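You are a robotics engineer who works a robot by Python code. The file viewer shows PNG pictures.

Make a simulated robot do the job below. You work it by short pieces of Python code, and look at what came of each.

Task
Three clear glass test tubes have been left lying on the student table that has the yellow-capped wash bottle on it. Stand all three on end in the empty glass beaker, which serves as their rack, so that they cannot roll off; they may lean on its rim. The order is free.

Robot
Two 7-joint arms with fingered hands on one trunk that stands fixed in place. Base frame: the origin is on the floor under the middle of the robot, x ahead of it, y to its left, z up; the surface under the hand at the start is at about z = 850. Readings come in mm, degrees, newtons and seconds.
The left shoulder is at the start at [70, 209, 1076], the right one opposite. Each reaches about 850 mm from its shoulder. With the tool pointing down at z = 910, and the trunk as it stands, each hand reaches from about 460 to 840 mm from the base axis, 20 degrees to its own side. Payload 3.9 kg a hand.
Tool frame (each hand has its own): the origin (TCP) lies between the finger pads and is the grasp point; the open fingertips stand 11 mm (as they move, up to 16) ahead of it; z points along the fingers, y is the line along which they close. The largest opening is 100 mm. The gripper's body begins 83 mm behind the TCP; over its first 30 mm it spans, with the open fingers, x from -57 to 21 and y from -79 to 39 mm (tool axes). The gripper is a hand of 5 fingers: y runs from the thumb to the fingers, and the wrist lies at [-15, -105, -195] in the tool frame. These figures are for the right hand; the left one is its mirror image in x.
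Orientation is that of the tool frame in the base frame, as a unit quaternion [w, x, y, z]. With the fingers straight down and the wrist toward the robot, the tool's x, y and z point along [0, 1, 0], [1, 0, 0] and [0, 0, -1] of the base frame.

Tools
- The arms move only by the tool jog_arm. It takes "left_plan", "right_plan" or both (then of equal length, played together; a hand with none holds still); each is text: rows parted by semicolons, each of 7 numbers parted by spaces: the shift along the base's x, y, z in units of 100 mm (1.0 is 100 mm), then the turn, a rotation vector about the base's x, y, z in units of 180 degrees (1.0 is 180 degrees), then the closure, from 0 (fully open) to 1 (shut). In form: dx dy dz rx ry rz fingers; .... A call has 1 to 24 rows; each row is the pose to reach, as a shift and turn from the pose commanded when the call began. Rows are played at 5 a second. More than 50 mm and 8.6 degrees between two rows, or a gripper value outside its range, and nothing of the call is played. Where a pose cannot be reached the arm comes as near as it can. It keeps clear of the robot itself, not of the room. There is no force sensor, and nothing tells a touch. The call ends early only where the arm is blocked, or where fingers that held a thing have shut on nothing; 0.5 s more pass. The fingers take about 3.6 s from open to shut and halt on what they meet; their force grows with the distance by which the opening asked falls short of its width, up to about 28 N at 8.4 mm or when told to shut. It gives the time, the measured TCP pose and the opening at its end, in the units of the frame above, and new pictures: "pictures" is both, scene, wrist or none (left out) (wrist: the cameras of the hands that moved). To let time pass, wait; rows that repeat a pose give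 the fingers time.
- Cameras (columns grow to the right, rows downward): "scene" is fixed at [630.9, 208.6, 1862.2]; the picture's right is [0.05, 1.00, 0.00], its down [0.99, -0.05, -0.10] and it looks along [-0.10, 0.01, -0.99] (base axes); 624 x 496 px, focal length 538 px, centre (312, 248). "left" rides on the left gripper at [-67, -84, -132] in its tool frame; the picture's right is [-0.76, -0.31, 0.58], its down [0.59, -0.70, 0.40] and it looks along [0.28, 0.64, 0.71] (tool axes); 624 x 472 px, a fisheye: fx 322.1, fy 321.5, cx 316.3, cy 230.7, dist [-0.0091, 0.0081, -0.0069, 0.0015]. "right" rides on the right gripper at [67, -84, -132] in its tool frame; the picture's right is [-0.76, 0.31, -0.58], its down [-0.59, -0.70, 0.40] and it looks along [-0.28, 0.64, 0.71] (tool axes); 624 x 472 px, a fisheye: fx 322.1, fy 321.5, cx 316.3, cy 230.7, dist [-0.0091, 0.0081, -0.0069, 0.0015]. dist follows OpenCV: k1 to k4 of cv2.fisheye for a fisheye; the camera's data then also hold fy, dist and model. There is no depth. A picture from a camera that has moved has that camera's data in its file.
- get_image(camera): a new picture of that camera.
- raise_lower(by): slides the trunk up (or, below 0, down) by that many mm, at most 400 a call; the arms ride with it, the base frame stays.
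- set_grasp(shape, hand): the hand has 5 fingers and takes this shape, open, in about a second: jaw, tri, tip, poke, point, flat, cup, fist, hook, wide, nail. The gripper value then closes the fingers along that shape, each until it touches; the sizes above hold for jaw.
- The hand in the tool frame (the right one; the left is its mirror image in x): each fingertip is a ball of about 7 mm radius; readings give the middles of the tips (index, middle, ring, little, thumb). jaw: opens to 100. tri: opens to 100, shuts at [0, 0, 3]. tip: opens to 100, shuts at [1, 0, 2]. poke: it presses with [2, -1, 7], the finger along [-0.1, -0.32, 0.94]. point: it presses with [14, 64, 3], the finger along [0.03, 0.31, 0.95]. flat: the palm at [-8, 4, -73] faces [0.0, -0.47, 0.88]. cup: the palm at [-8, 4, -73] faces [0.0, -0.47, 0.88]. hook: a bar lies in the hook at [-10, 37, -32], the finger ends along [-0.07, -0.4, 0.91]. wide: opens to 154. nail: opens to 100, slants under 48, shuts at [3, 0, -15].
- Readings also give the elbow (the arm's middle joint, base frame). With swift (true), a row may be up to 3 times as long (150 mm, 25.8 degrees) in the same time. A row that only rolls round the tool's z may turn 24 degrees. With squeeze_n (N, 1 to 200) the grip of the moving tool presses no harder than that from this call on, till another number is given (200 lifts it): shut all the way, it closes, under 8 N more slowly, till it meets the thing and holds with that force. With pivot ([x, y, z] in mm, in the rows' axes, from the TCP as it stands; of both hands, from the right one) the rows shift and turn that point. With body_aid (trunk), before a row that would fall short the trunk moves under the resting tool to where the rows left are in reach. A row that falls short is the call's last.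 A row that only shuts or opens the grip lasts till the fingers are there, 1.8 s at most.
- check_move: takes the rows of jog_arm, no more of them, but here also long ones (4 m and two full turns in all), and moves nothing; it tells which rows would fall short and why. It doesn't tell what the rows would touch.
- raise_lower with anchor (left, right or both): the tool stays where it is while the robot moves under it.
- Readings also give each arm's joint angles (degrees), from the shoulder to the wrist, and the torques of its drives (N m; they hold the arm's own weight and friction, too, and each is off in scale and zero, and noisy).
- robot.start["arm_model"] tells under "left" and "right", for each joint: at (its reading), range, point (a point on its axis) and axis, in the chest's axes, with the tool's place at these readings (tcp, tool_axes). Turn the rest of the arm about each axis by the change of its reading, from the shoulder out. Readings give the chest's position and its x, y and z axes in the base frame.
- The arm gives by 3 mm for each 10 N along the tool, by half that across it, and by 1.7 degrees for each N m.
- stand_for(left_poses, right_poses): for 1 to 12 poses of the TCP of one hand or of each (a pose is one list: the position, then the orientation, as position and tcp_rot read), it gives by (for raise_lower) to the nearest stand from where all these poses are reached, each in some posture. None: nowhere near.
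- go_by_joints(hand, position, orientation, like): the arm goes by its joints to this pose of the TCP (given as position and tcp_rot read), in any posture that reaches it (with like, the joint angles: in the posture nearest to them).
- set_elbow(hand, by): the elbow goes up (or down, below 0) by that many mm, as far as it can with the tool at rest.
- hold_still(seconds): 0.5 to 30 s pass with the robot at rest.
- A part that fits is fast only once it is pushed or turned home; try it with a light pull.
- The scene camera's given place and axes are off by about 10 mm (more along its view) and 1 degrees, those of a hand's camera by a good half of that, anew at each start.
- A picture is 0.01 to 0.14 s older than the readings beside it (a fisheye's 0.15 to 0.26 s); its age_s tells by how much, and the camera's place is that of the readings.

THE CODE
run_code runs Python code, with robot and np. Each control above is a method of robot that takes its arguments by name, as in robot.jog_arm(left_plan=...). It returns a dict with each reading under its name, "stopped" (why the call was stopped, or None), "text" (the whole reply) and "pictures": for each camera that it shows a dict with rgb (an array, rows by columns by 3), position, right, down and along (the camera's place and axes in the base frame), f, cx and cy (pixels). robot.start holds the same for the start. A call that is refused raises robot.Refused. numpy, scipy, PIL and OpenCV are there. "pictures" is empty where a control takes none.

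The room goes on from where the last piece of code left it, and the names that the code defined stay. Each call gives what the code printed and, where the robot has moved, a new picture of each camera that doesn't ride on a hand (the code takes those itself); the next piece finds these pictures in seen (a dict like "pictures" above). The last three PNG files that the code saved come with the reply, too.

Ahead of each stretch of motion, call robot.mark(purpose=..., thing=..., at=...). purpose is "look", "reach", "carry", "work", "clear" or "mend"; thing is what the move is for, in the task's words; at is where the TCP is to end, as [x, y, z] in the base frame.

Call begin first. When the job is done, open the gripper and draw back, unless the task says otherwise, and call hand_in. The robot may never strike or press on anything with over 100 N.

Request:
begin()

```text
The code runs in /workdir/runs/start0.
clock: 0.0
left_position: [371.5, 371.2, 1204.6]
left_tcp_rot: [0.0, 0.573, 0.82, 0.0]
left_grip_width: 99.6
left_shape: jaw
left_fingertips: [[-6.4, 54.8, -0.2], [10.7, 57.9, 3.9], [28.2, 58.4, -0.9], [42.4, 54.5, -21.3], [0.3, -58.0, 2.7]]
left_joint angles: [164.5, 81.4, 73.0, 111.3, -24.8, -151.1, 106.2]
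left_joint torques: [8.44, -7.77, 4.64, -2.6, -0.32, -0.09, -0.01]
left_elbow: [96.2, 489.3, 1143.6]
right_position: [616.6, -0.4, 1152.5]
right_tcp_rot: [0.0, 0.573, 0.819, 0.0]
right_grip_width: 100.0
right_shape: jaw
right_fingertips: [[6.5, 54.5, -0.2], [-11.1, 56.9, 3.7], [-27.3, 57.0, 0.3], [-43.7, 53.5, -20.5], [0.2, -57.4, 2.5]]
right_joint angles: [157.8, -8.2, 16.9, 68.2, 18.1, -59.8, 14.2]
right_joint torques: [14.56, 5.01, 1.22, -9.82, 0.0, 0.67, -0.36]
right_elbow: [205.2, -157.5, 1327.2]
trunk travel left (down, up): [-718.0, 122.0]
chest position: [-0.4, -0.1, 1076.1]
chest axes: [[1.0, 0.0, 0.0], [0.0, 1.0, 0.0], [0.0, 0.0, 1.0]]
at 0 s; pictures: scene
```

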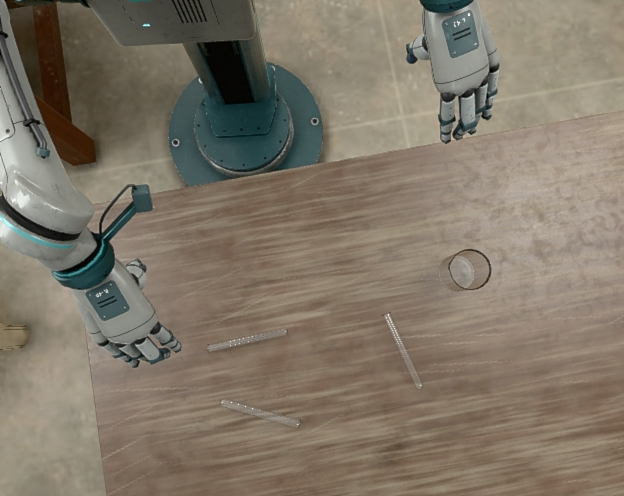

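```python
import json
from PIL import Image
print({k:(v if k not in('pictures','text') else '...') for k,v in robot.start.items()})
P={}
for c in ['scene','left','right']:
    r=robot.get_image(camera=c)
    p=r['pictures'][c]; P[c]=p
    print(c,{k:v for k,v in p.items() if k!='rgb'})
    im=Image.fromarray(p['rgb']); im=im.resize((im.width*2,im.height*2),Image.LANCZOS); im.save(c+'.png')
```

```text
{'stopped': None, 'text': '...', 'clock': 0.0, 'left_position': [371.5, 371.2, 1204.6], 'left_tcp_rot': [0.0, 0.573, 0.82, 0.0], 'left_grip_width': 99.6, 'left_shape': 'jaw', 'left_fingertips': [[-6.4, 54.8, -0.2], [10.7, 57.9, 3.9], [28.2, 58.4, -0.9], [42.4, 54.5, -21.3], [0.3, -58.0, 2.7]], 'left_joint angles': [164.5, 81.4, 73.0, 111.3, -24.8, -151.1, 106.2], 'left_joint torques': [8.44, -7.77, 4.64, -2.6, -0.32, -0.09, -0.01], 'left_elbow': [96.2, 489.3, 1143.6], 'right_position': [616.6, -0.4, 1152.5], 'right_tcp_rot': [0.0, 0.573, 0.819, 0.0], 'right_grip_width': 100.0, 'right_shape': 'jaw', 'right_fingertips': [[6.5, 54.5, -0.2], [-11.1, 56.9, 3.7], [-27.3, 57.0, 0.3], [-43.7, 53.5, -20.5], [0.2, -57.4, 2.5]], 'right_joint angles': [157.8, -8.2, 16.9, 68.2, 18.1, -59.8, 14.2], 'right_joint torques': [14.56, 5.01, 1.22, -9.82, 0.0, 0.67, -0.36], 'right_elbow': [205.2, -157.5, 1327.2], 'trunk travel left (down, up)': [-718.0, 122.0], 'chest position': [-0.4, -0.1, 1076.1], 'chest axes': [[1.0, 0.0, 0.0], [0.0, 1.0, 0.0], [0.0, 0.0, 1.0]], 'pictures': '...', 'arm_model': {'left': {'at': [164.47, 81.39, 73.04, 111.27, -24.84, -151.12, 106.16], 'range': [[-66.0, 170.0], [-23.0, 147.0], [-147.0, 147.0], [2.0, 144.0], [-164.0, 164.0], [-164.0, 164.0], [-172.0, 172.0]], 'point': [[70.0, 139.5, 0.0], [70.0, 208.7, 0.0], [73.5, 294.2, 12.5], [97.4, 489.4, 66.3], [156.4, 462.1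, 157.3], [267.1, 349.4, 323.2], [298.2, 360.7, 279.2]], 'axis': [[0.0, -1.0, 0.0], [-0.9635, 0.0, 0.2677], [-0.0401, -0.9887, -0.1443], [0.8444, 0.0437, -0.534], [-0.4833, 0.4921, -0.724], [-0.9893, -0.1045, -0.1014], [-0.5656, -0.2066, 0.7984]], 'slides': [False, False, False, False, False, False, False], 'tcp': [371.1, 371.4, 128.2], 'tool_axes': [[-0.3429, 0.9394, 0.0002], [0.9394, 0.3429, 0.0004], [0.0003, 0.0004, -1.0]]}, 'right': {'at': [157.77, -8.24, 16.87, 68.24, 18.12, -59.82, 14.24], 'range': [[-66.0, 170.0], [-23.0, 147.0], [-147.0, 147.0], [2.0, 144.0], [-164.0, 164.0], [-164.0, 164.0], [-172.0, 172.0]], 'point': [[70.0, -139.5, 0.0], [70.0, -208.8, 0.0], [102.4, -196.4, 79.2], [203.7, -158.9, 252.1], [306.5, -123.6, 278.2], [523.4, -50.4, 270.8], [554.5, -39.0, 226.9]], 'axis': [[0.0, -1.0, 0.0], [0.9257, 0.0, -0.3783], [0.3744, 0.1433, 0.9161], [-0.3205, 0.9471, -0.0172], [0.9469, 0.3199, -0.0323], [0.7306, -0.6266, -0.2712], [0.5652, 0.2065, -0.7987]], 'slides': [False, False, False, False, False, False, False], 'tcp': [617.1, -0.2, 75.9], 'tool_axes': [[-0.3434, 0.9392, -0.0002], [0.9392, 0.3434, -0.0001], [0.0, -0.0002, -1.0]]}}}
scene {'position': array([ 630.9,  208.6, 1862.2]), 'right': array([0.0511, 0.9987, 0.    ]), 'down': array([ 0.9935, -0.0508, -0.1019]), 'along': array([-0.1018,  0.0052, -0.9948]), 'f': 537.5, 'cx': 312.0, 'cy': 248.0, 'age_s': 0.059}
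left {'position': array([ 314.3,  280.1, 1336.4]), 'right': array([-0.0281, -0.8157, -0.5778]), 'down': array([-0.8629,  0.3117, -0.398 ]), 'along': array([ 0.5047,  0.4874, -0.7126]), 'f': 322.1, 'cx': 316.3, 'cy': 230.7, 'fy': 321.5, 'dist': array([-0.0091,  0.0081, -0.0069,  0.0015]), 'model': 'fisheye', 'age_s': 0.221}
right {'position': array([ 514. ,   34.3, 1283.5]), 'right': array([ 0.5478, -0.607 ,  0.5758]), 'down': array([-0.4592, -0.7934, -0.3996]), 'along': array([ 0.6994, -0.0455, -0.7133]), 'f': 322.1, 'cx': 316.3, 'cy': 230.7, 'fy': 321.5, 'dist': array([-0.0091,  0.0081, -0.0069,  0.0015]), 'model': 'fisheye', 'age_s': 0.212}
at 0 s; pictures: scene.png, left.png, right.png
```

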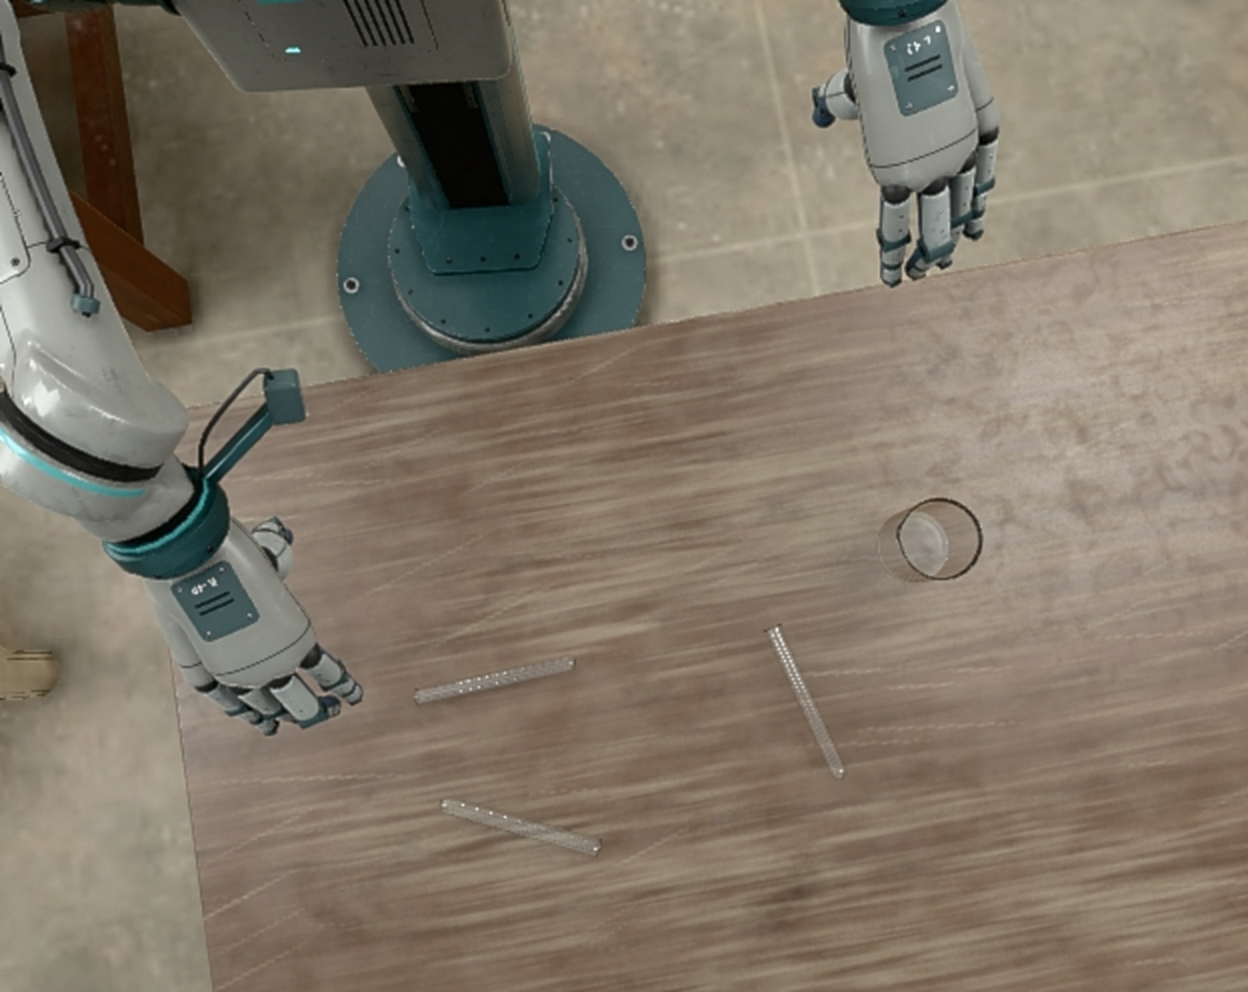

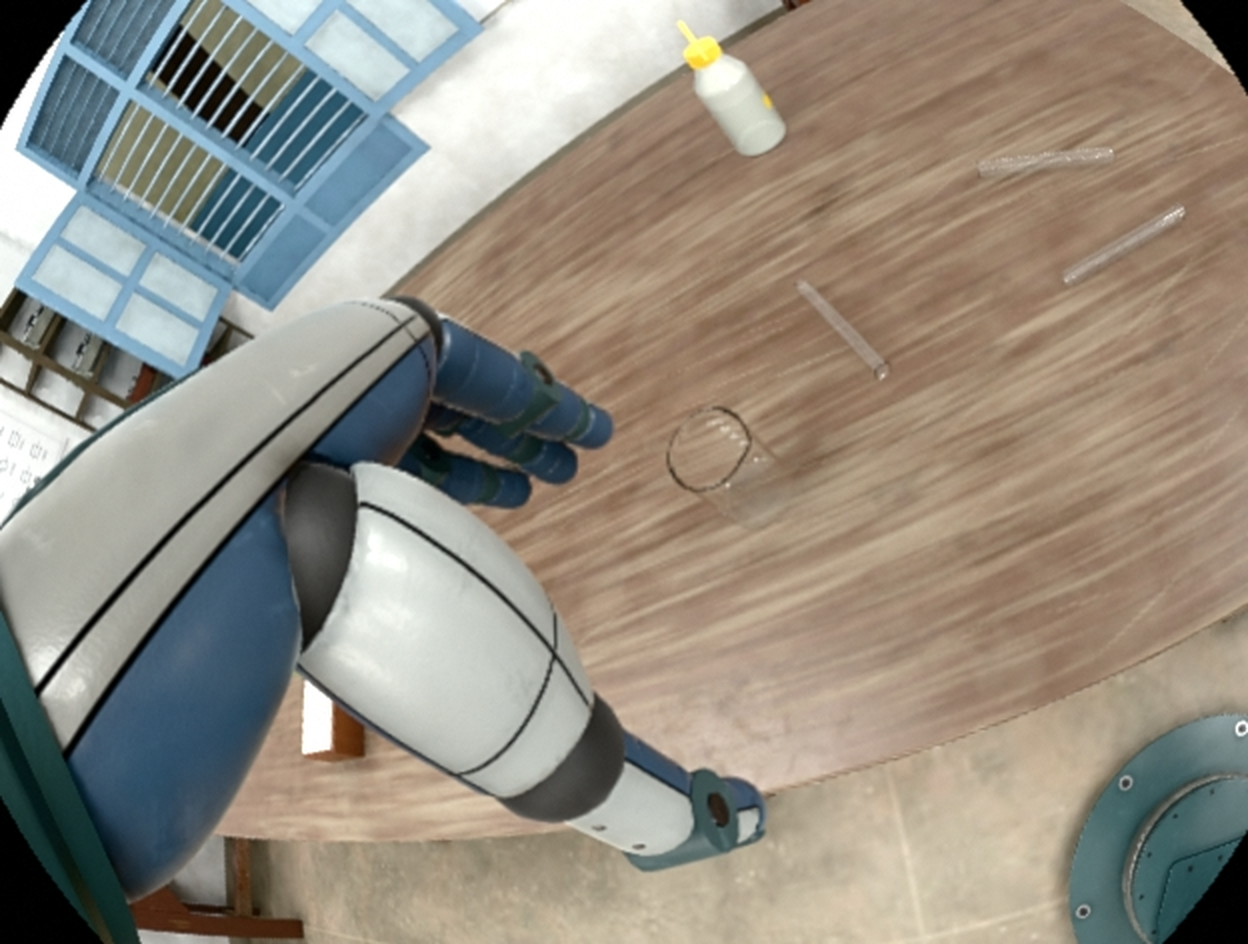

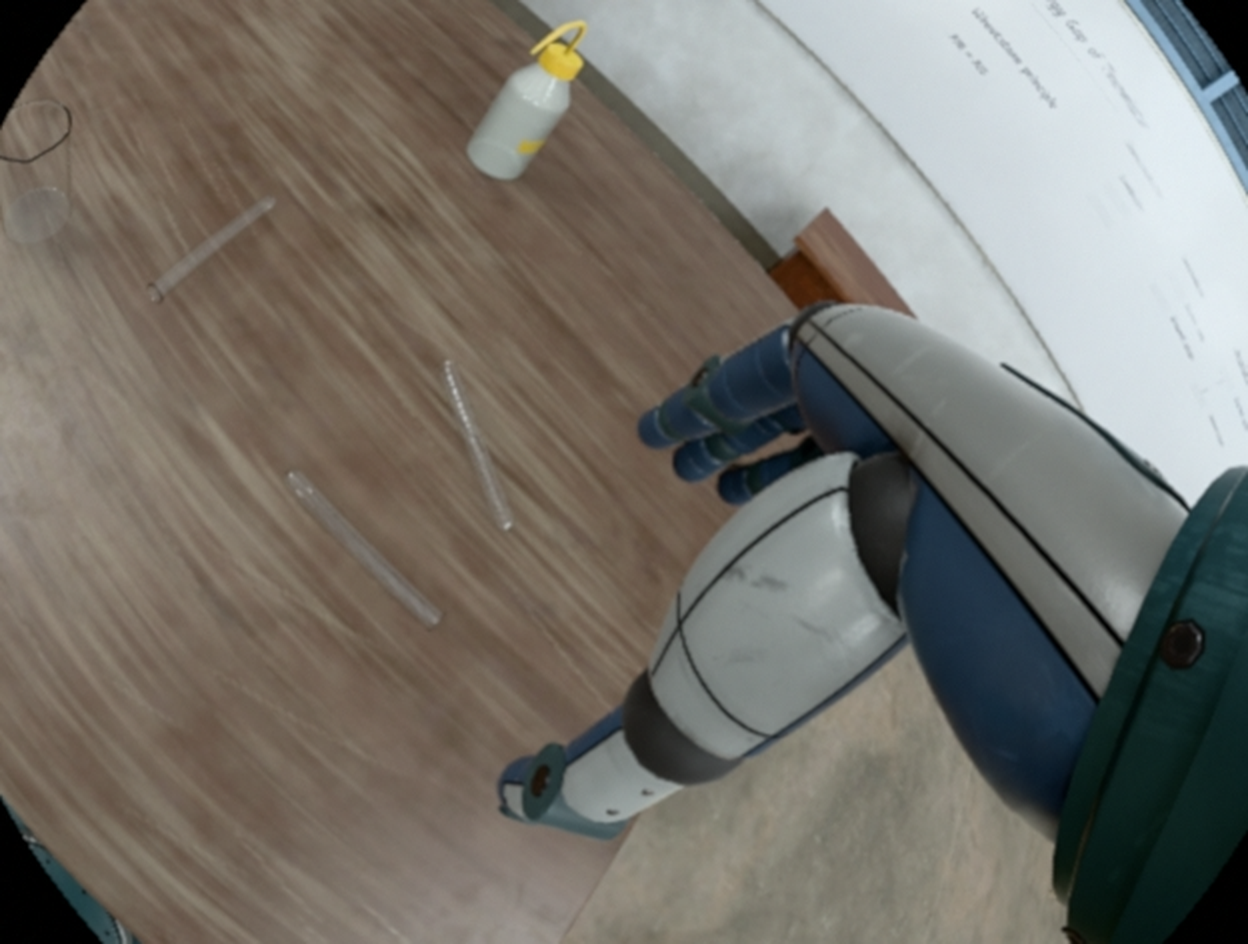

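```python
import cv2
from PIL import ImageDraw
def crop(p,x0,y0,x1,y1,s=8,grid=10,gain=1.0):
    a=p['rgb'] if isinstance(p,dict) else p
    x0=max(0,int(x0));y0=max(0,int(y0));x1=min(a.shape[1],int(x1));y1=min(a.shape[0],int(y1))
    c=a[y0:y1,x0:x1].astype(np.float32)
    m=c.mean((0,1)); c=np.clip((c-m)*gain+m,0,255).astype(np.uint8)
    c=cv2.resize(c,None,fx=s,fy=s,interpolation=cv2.INTER_CUBIC)
    im=Image.fromarray(c); d=ImageDraw.Draw(im)
    for x in range((x0//grid+1)*grid,x1,grid):
        X=(x-x0+0.5)*s; d.line([X,0,X,8],fill=(255,255,0)); d.text((X+2,8),str(x),fill=(255,255,0))
    for y in range((y0//grid+1)*grid,y1,grid):
        Y=(y-y0+0.5)*s; d.line([0,Y,8,Y],fill=(255,255,0)); d.text((10,Y-5),str(y),fill=(255,255,0))
    return im
crop(P['scene'],195,315,315,440,9,gain=1.8).save('a.png')
crop(P['scene'],370,235,505,400,7,gain=1.8).save('b.png')
crop(P['right'],60,85,280,325,5,gain=1.8).save('c.png')
```

```text
at 0 s; pictures: a.png, b.png, c.png
```

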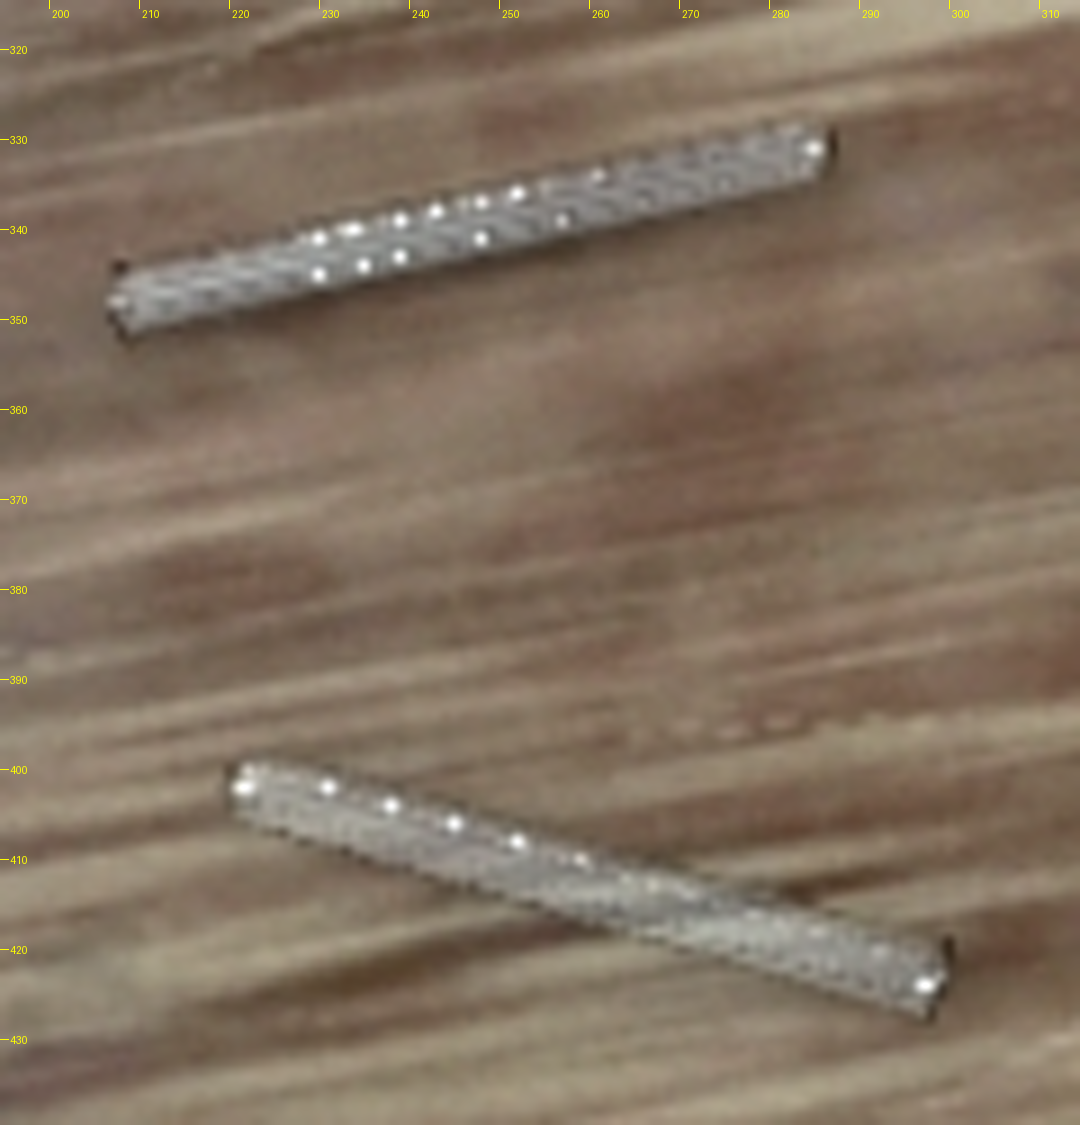

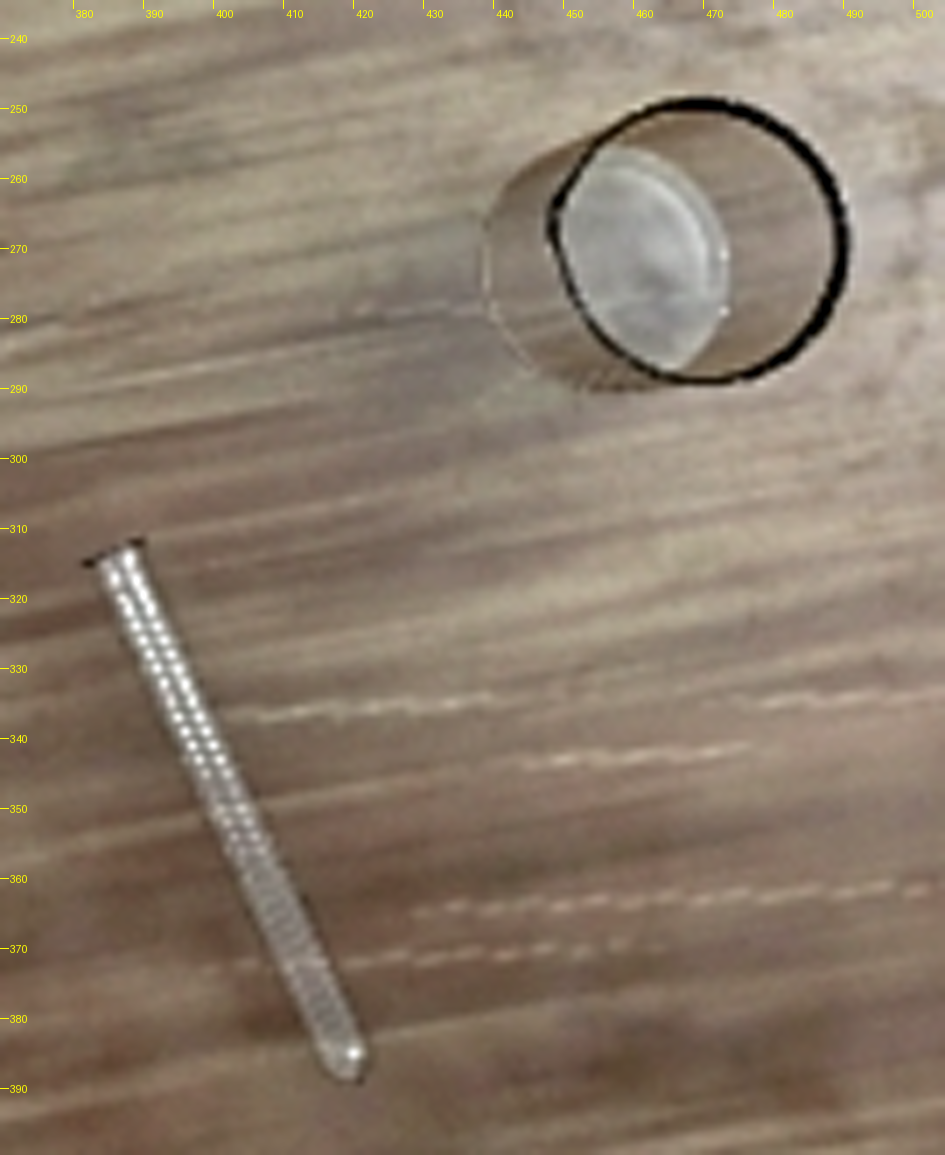

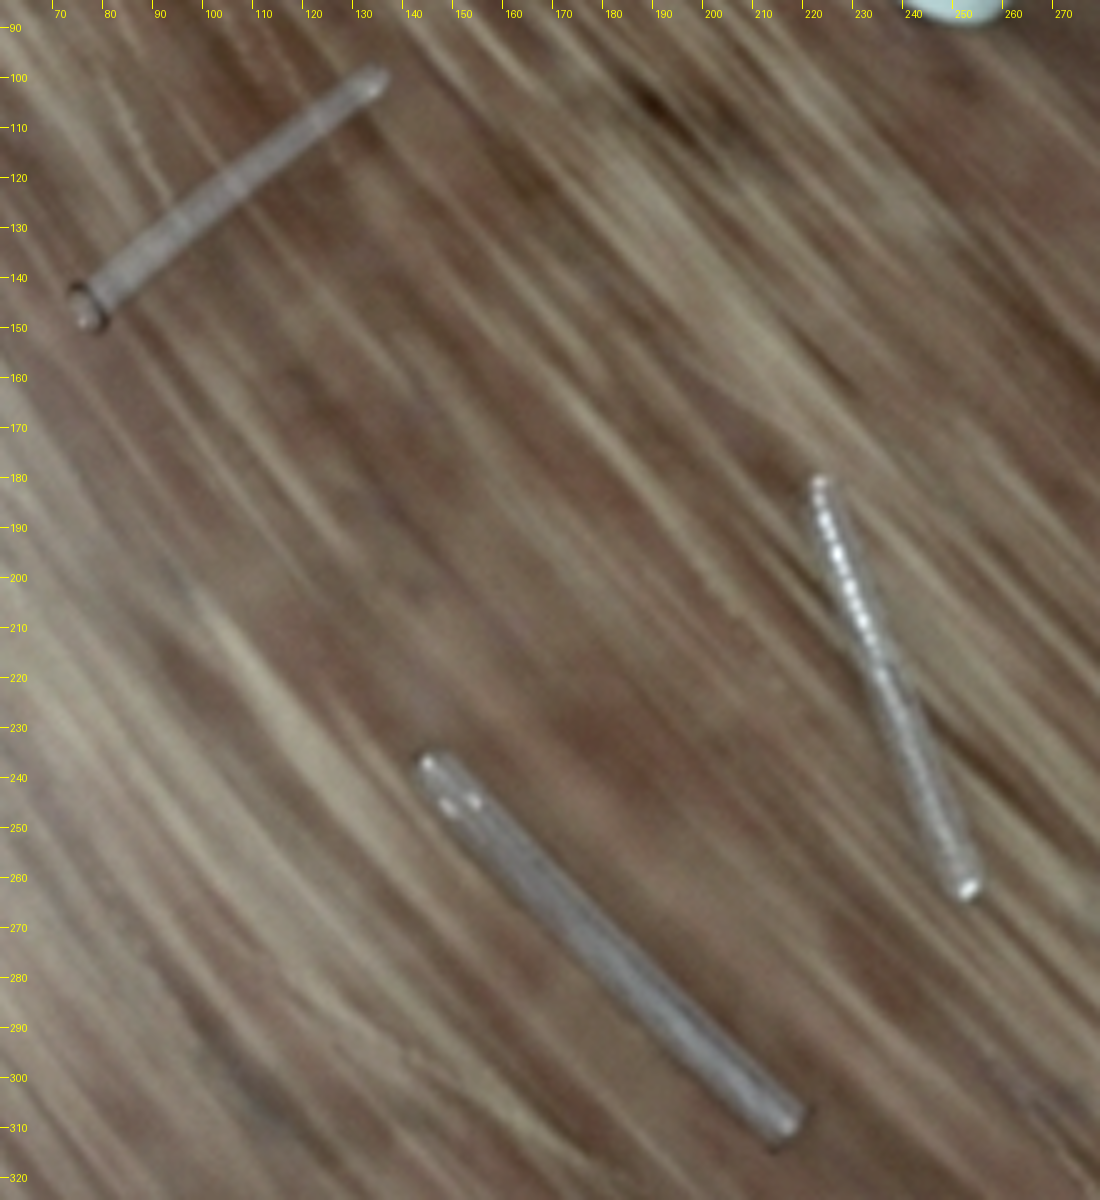

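```python
crop(P['left'],480,60,605,150,9,gain=1.8).save('a.png')
crop(P['left'],320,130,455,280,8,gain=2.2).save('b.png')
crop(P['right'],0,35,70,135,10,gain=2.2).save('c.png')
```

```text
at 0 s; pictures: a.png, b.png, c.png
```

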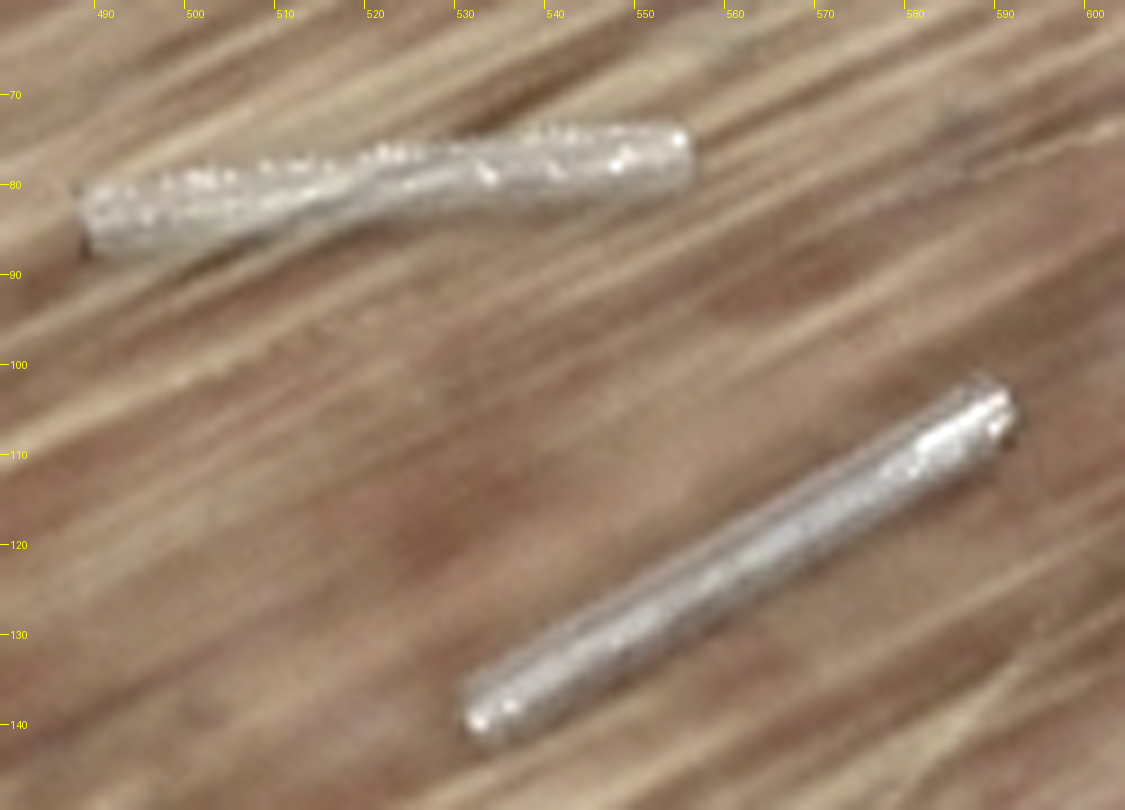

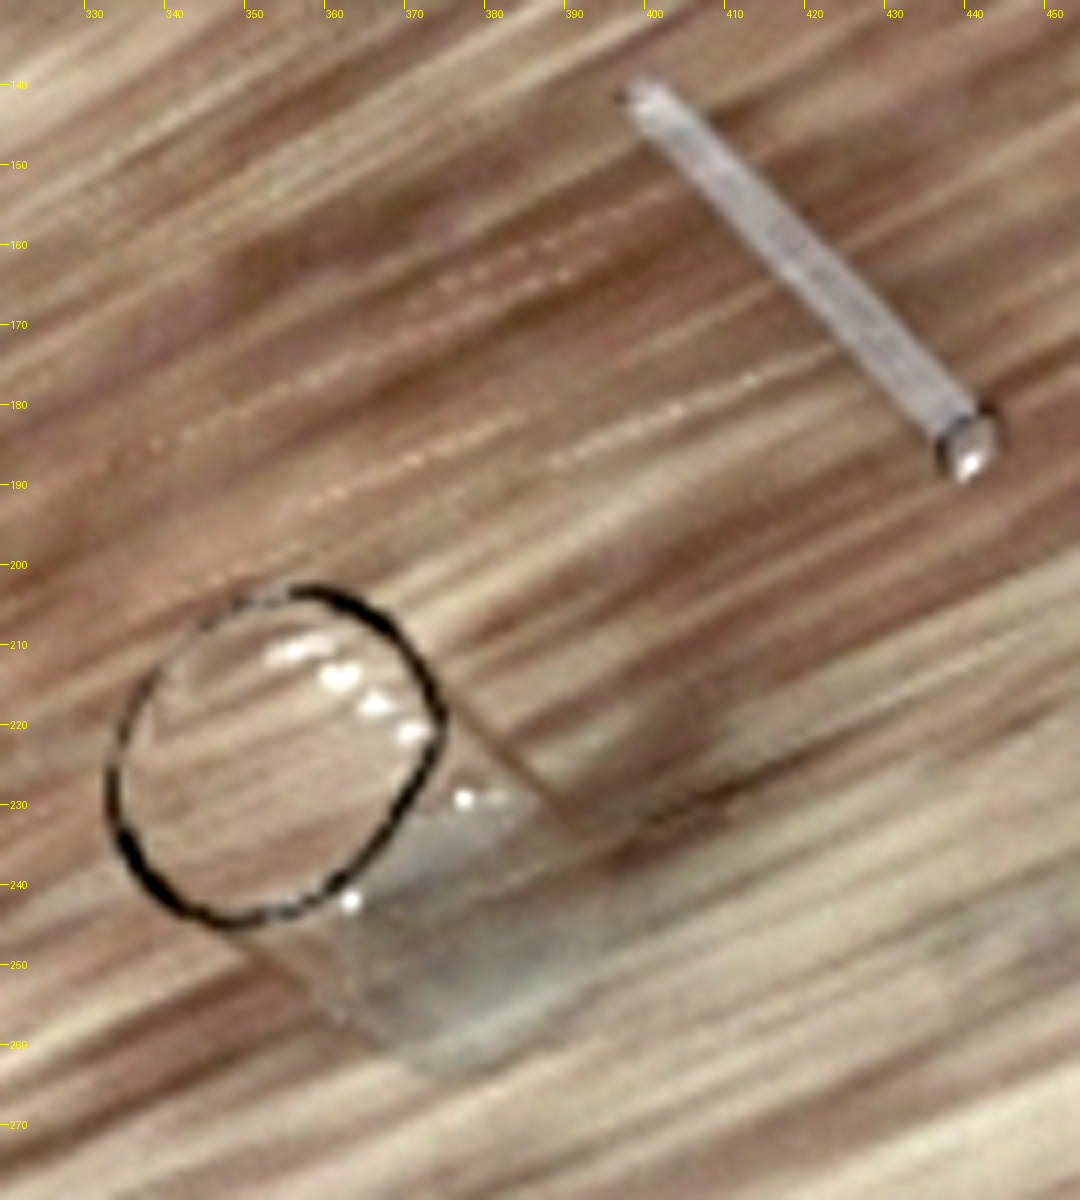

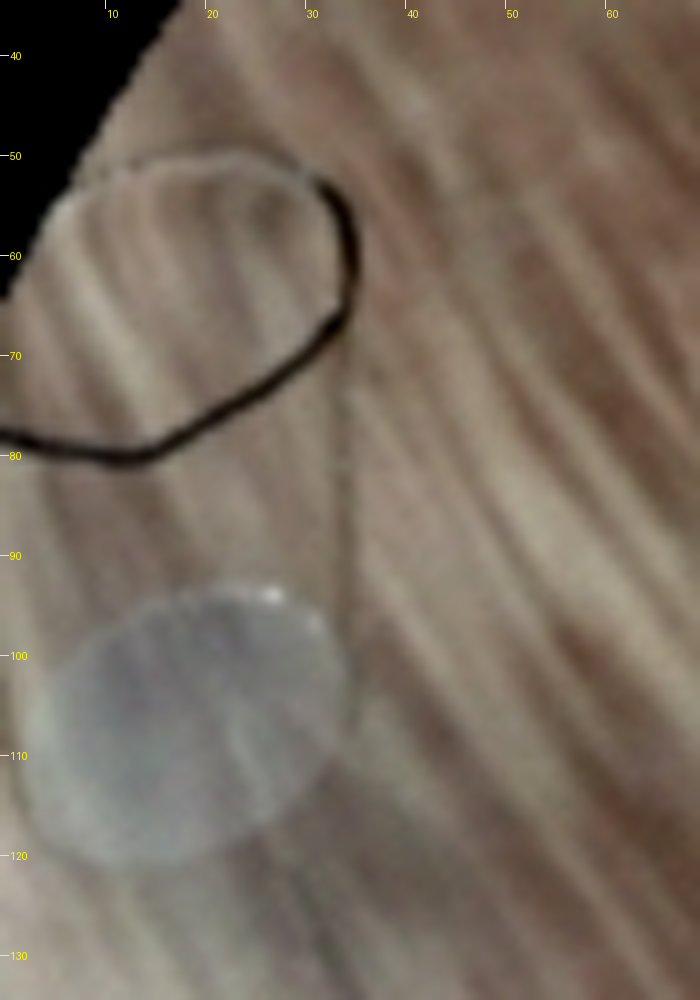

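```python
from scipy.spatial.transform import Rotation as Rot, Slerp
from scipy.optimize import least_squares
np.set_printoptions(precision=2,suppress=True,linewidth=160)
def camR(p):
    M=np.array([p['right'],p['down'],p['along']]).T
    u,s,vt=np.linalg.svd(M); return u@vt
def proj(p,X,R=None,t=None):
    R=camR(p) if R is None else R; t=np.array(p['position']) if t is None else t
    c=(np.atleast_2d(X)-t)@R
    if p.get('model')=='fisheye':
        r=np.hypot(c[:,0],c[:,1])+1e-9; th=np.arctan2(r,c[:,2]); k=p['dist']
        td=th*(1+k[0]*th**2+k[1]*th**4+k[2]*th**6+k[3]*th**8)
        return np.c_[p['f']*td*c[:,0]/r+p['cx'],p['fy']*td*c[:,1]/r+p['cy']]
    return np.c_[p['f']*c[:,0]/c[:,2]+p['cx'],p['f']*c[:,1]/c[:,2]+p['cy']]
def ray(p,uv,R=None):
    R=camR(p) if R is None else R
    if p.get('model')=='fisheye':
        x=(uv[0]-p['cx'])/p['f']; y=(uv[1]-p['cy'])/p['fy']; td=np.hypot(x,y); th=td;k=p['dist']
        for i in range(20): th=td/(1+k[0]*th**2+k[1]*th**4+k[2]*th**6+k[3]*th**8)
        d=np.array([np.sin(th)*x/td,np.sin(th)*y/td,np.cos(th)])
    else:
        d=np.array([(uv[0]-p['cx'])/p['f'],(uv[1]-p['cy'])/p['f'],1]); d/=np.linalg.norm(d)
    return R@d
def onz(p,uv,z,R=None,t=None):
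    t=np.array(p['position']) if t is None else t
    d=ray(p,uv,R); return t+d*(z-t[2])/d[2]
def tri(obs):
    A=np.zeros((3,3));b=np.zeros(3)
    for t,d in obs:
        M=np.eye(3)-np.outer(d,d);A+=M;b+=M@t
    X=np.linalg.solve(A,b)
    return X,[np.linalg.norm(np.cross(X-t,d)) for t,d in obs]
O={'Am':{'scene':(207.7,348),'right':(218,310.5),'left':(590.3,105)},
'Ab':{'scene':(286.8,330.9),'right':(144,235.5),'left':(531.3,139.7)},
'Bm':{'scene':(299,423.7),'right':(223.8,182),'left':(489,84)},
'Bb':{'scene':(220.2,402.2),'right':(253.5,264.8),'left':(556.7,76.5)},
'Cm':{'scene':(385.7,313.4),'right':(77,146.2),'left':(440.7,184.7)},
'Cb':{'scene':(419.9,388.9),'right':(137,98.8),'left':(398,140)},
'spout':{'scene':(448.3,266.5),'right':(13,80.5),'left':(374.5,220)},
'base':{'scene':(456,273),'right':(17.5,107),'left':(379,246.5)}}
for k,o in O.items():
    X,e=tri([(np.array(P[c]['position']),ray(P[c],o[c])) for c in o])
    print(k,X,np.array(e),[onz(P[c],o[c],858)[:2] for c in o])
```

```text
Am [694.64   7.48 857.6 ] [10.    9.42  7.88] [array([703.35,  12.42]), array([684.57,   9.78]), array([697.1 ,  -1.43])]
Ab [671.4  154.58 854.93] [9.63 9.35 7.33] [array([679.65, 159.45]), array([660.77, 155.29]), array([671.12, 147.85])]
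Bm [842.05 169.01 855.44] [7.57 9.38 8.29] [array([847.48, 173.86]), array([828.86, 168.92]), array([845.4, 161.6])]
Bb [794.99  26.27 851.77] [ 9.39 11.03  9.18] [array([802.03,  32.14]), array([778.51,  29.06]), array([794.99,  19.34])]
Cm [650.74 341.56 851.85] [7.19 9.37 5.24] [array([656.93, 344.15]), array([639.23, 336.6 ]), array([650.2 , 336.79])]
Cb [792.91 396.53 852.95] [ 5.18 10.15  6.27] [array([796.94, 397.7 ]), array([777.92, 389.34]), array([795.69, 393.3 ])]
spout [573.6  444.75 936.23] [6.9  9.56 3.69] [array([575.94, 466.82]), array([575.2 , 535.77]), array([628.52, 474.93])]
base [581.08 484.04 838.19] [7.09 8.75 3.2 ] [array([588.82, 480.26]), array([569.8, 465.1]), array([572.1 , 473.33])]
at 0 s; pictures: none, as the robot has not moved
```

```python
def rect(p,R=None,t=None,z=850,x=(380,1000),y=(-260,640),res=1.0):
    xs=np.arange(x[0],x[1],res);ys=np.arange(y[0],y[1],res)
    X,Y=np.meshgrid(xs,ys,indexing='ij')
    uv=proj(p,np.c_[X.ravel(),Y.ravel(),np.full(X.size,z)],R,t).astype(np.float32)
    return cv2.remap(p['rgb'],uv[:,0].reshape(X.shape),uv[:,1].reshape(X.shape),cv2.INTER_CUBIC)
for c,n in zip(P,'abc'): Image.fromarray(rect(P[c])).save(n+'.png')
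```

```text
at 0 s; pictures: a.png, b.png, c.png
```

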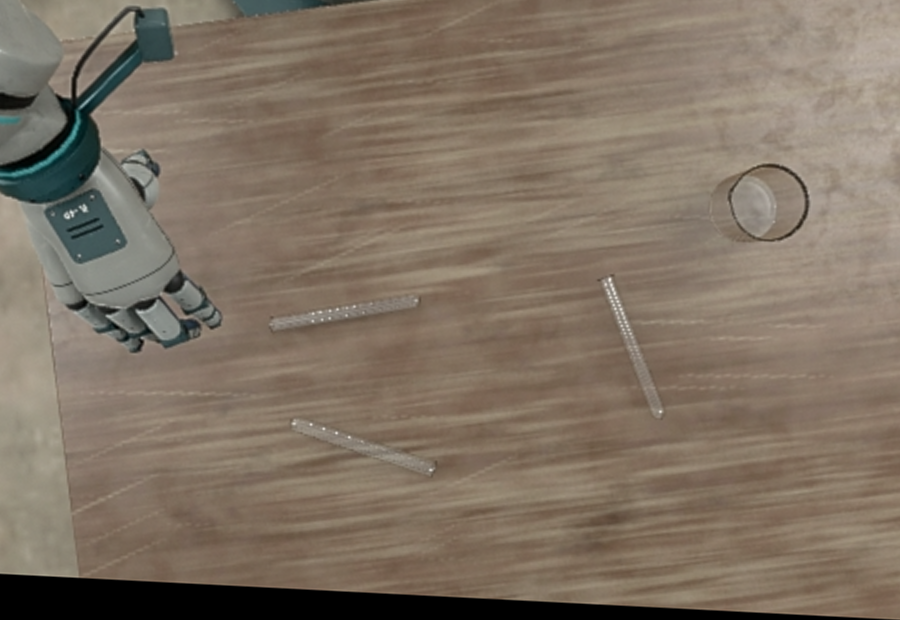

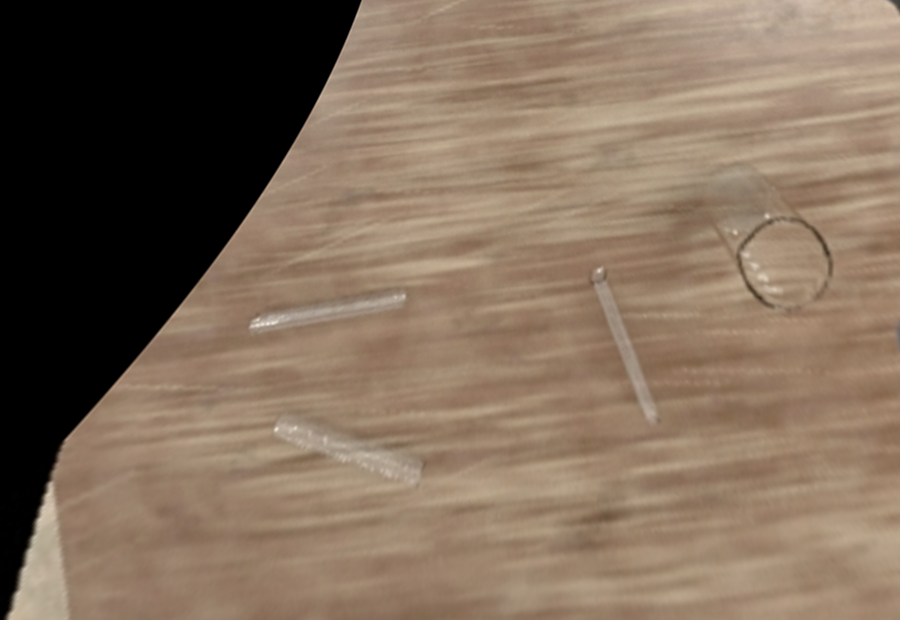

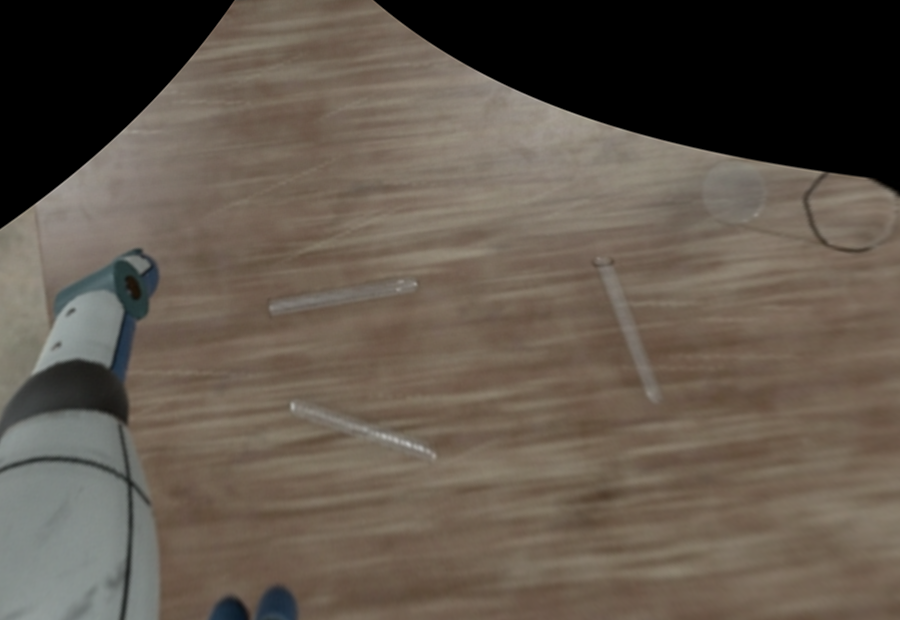

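```python
def q2R(q): return Rot.from_quat([q[1],q[2],q[3],q[0]]).as_matrix()
def R2q(R):
    q=Rot.from_matrix(R).as_quat(); return [float(q[3]),float(q[0]),float(q[1]),float(q[2])]
S0=robot.start
def tips(s,h): return np.array(s[h+'_position'])+np.array(s[h+'_fingertips'])@q2R(s[h+'_tcp_rot']).T
def overlay(p,box,s,pts,rad=7,R=None,t=None,gain=1.0):
    im=crop(p,*box,s,gain=gain); d=ImageDraw.Draw(im)
    tt=np.array(p['position']) if t is None else t
    for X,uv in zip(pts,proj(p,pts,R,t)):
        r=rad*p['f']/np.linalg.norm(X-tt)*s
        x=(uv[0]-max(0,int(box[0]))+0.5)*s;y=(uv[1]-max(0,int(box[1]))+0.5)*s
        d.ellipse([x-r,y-r,x+r,y+r],outline=(255,0,0)); d.point([x,y],fill=(255,0,0))
    return im
overlay(P['right'],(230,170,420,430),4,tips(S0,'right')).save('a.png')
overlay(P['left'],(210,170,400,440),4,tips(S0,'left')).save('b.png')
i1=overlay(P['scene'],(90,245,200,380),6,tips(S0,'right')); i2=overlay(P['scene'],(395,25,505,160),6,tips(S0,'left'))
im=Image.new('RGB',(i1.width+i2.width,i1.height));im.paste(i1,(0,0));im.paste(i2,(i1.width,0));im.save('c.png')
for h in ['left','right']: print(proj(P[h],tips(S0,h)),proj(P['scene'],tips(S0,h)))
```

```text
[[297.29 213.26]
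 [280.64 228.63]
 [256.97 240.72]
 [220.85 245.86]
 [359.1  392.85]] [[442.98 131.63]
 [455.52 129.71]
 [469.35 123.55]
 [483.43 110.73]
 [410.77  51.65]]
[[338.39 215.5 ]
 [355.48 231.85]
 [376.27 244.  ]
 [415.18 250.46]
 [277.89 394.25]] [[172.36 336.99]
 [161.29 343.82]
 [149.   349.  ]
 [130.93 352.95]
 [137.66 260.3 ]]
at 0 s; pictures: a.png, b.png, c.png
```

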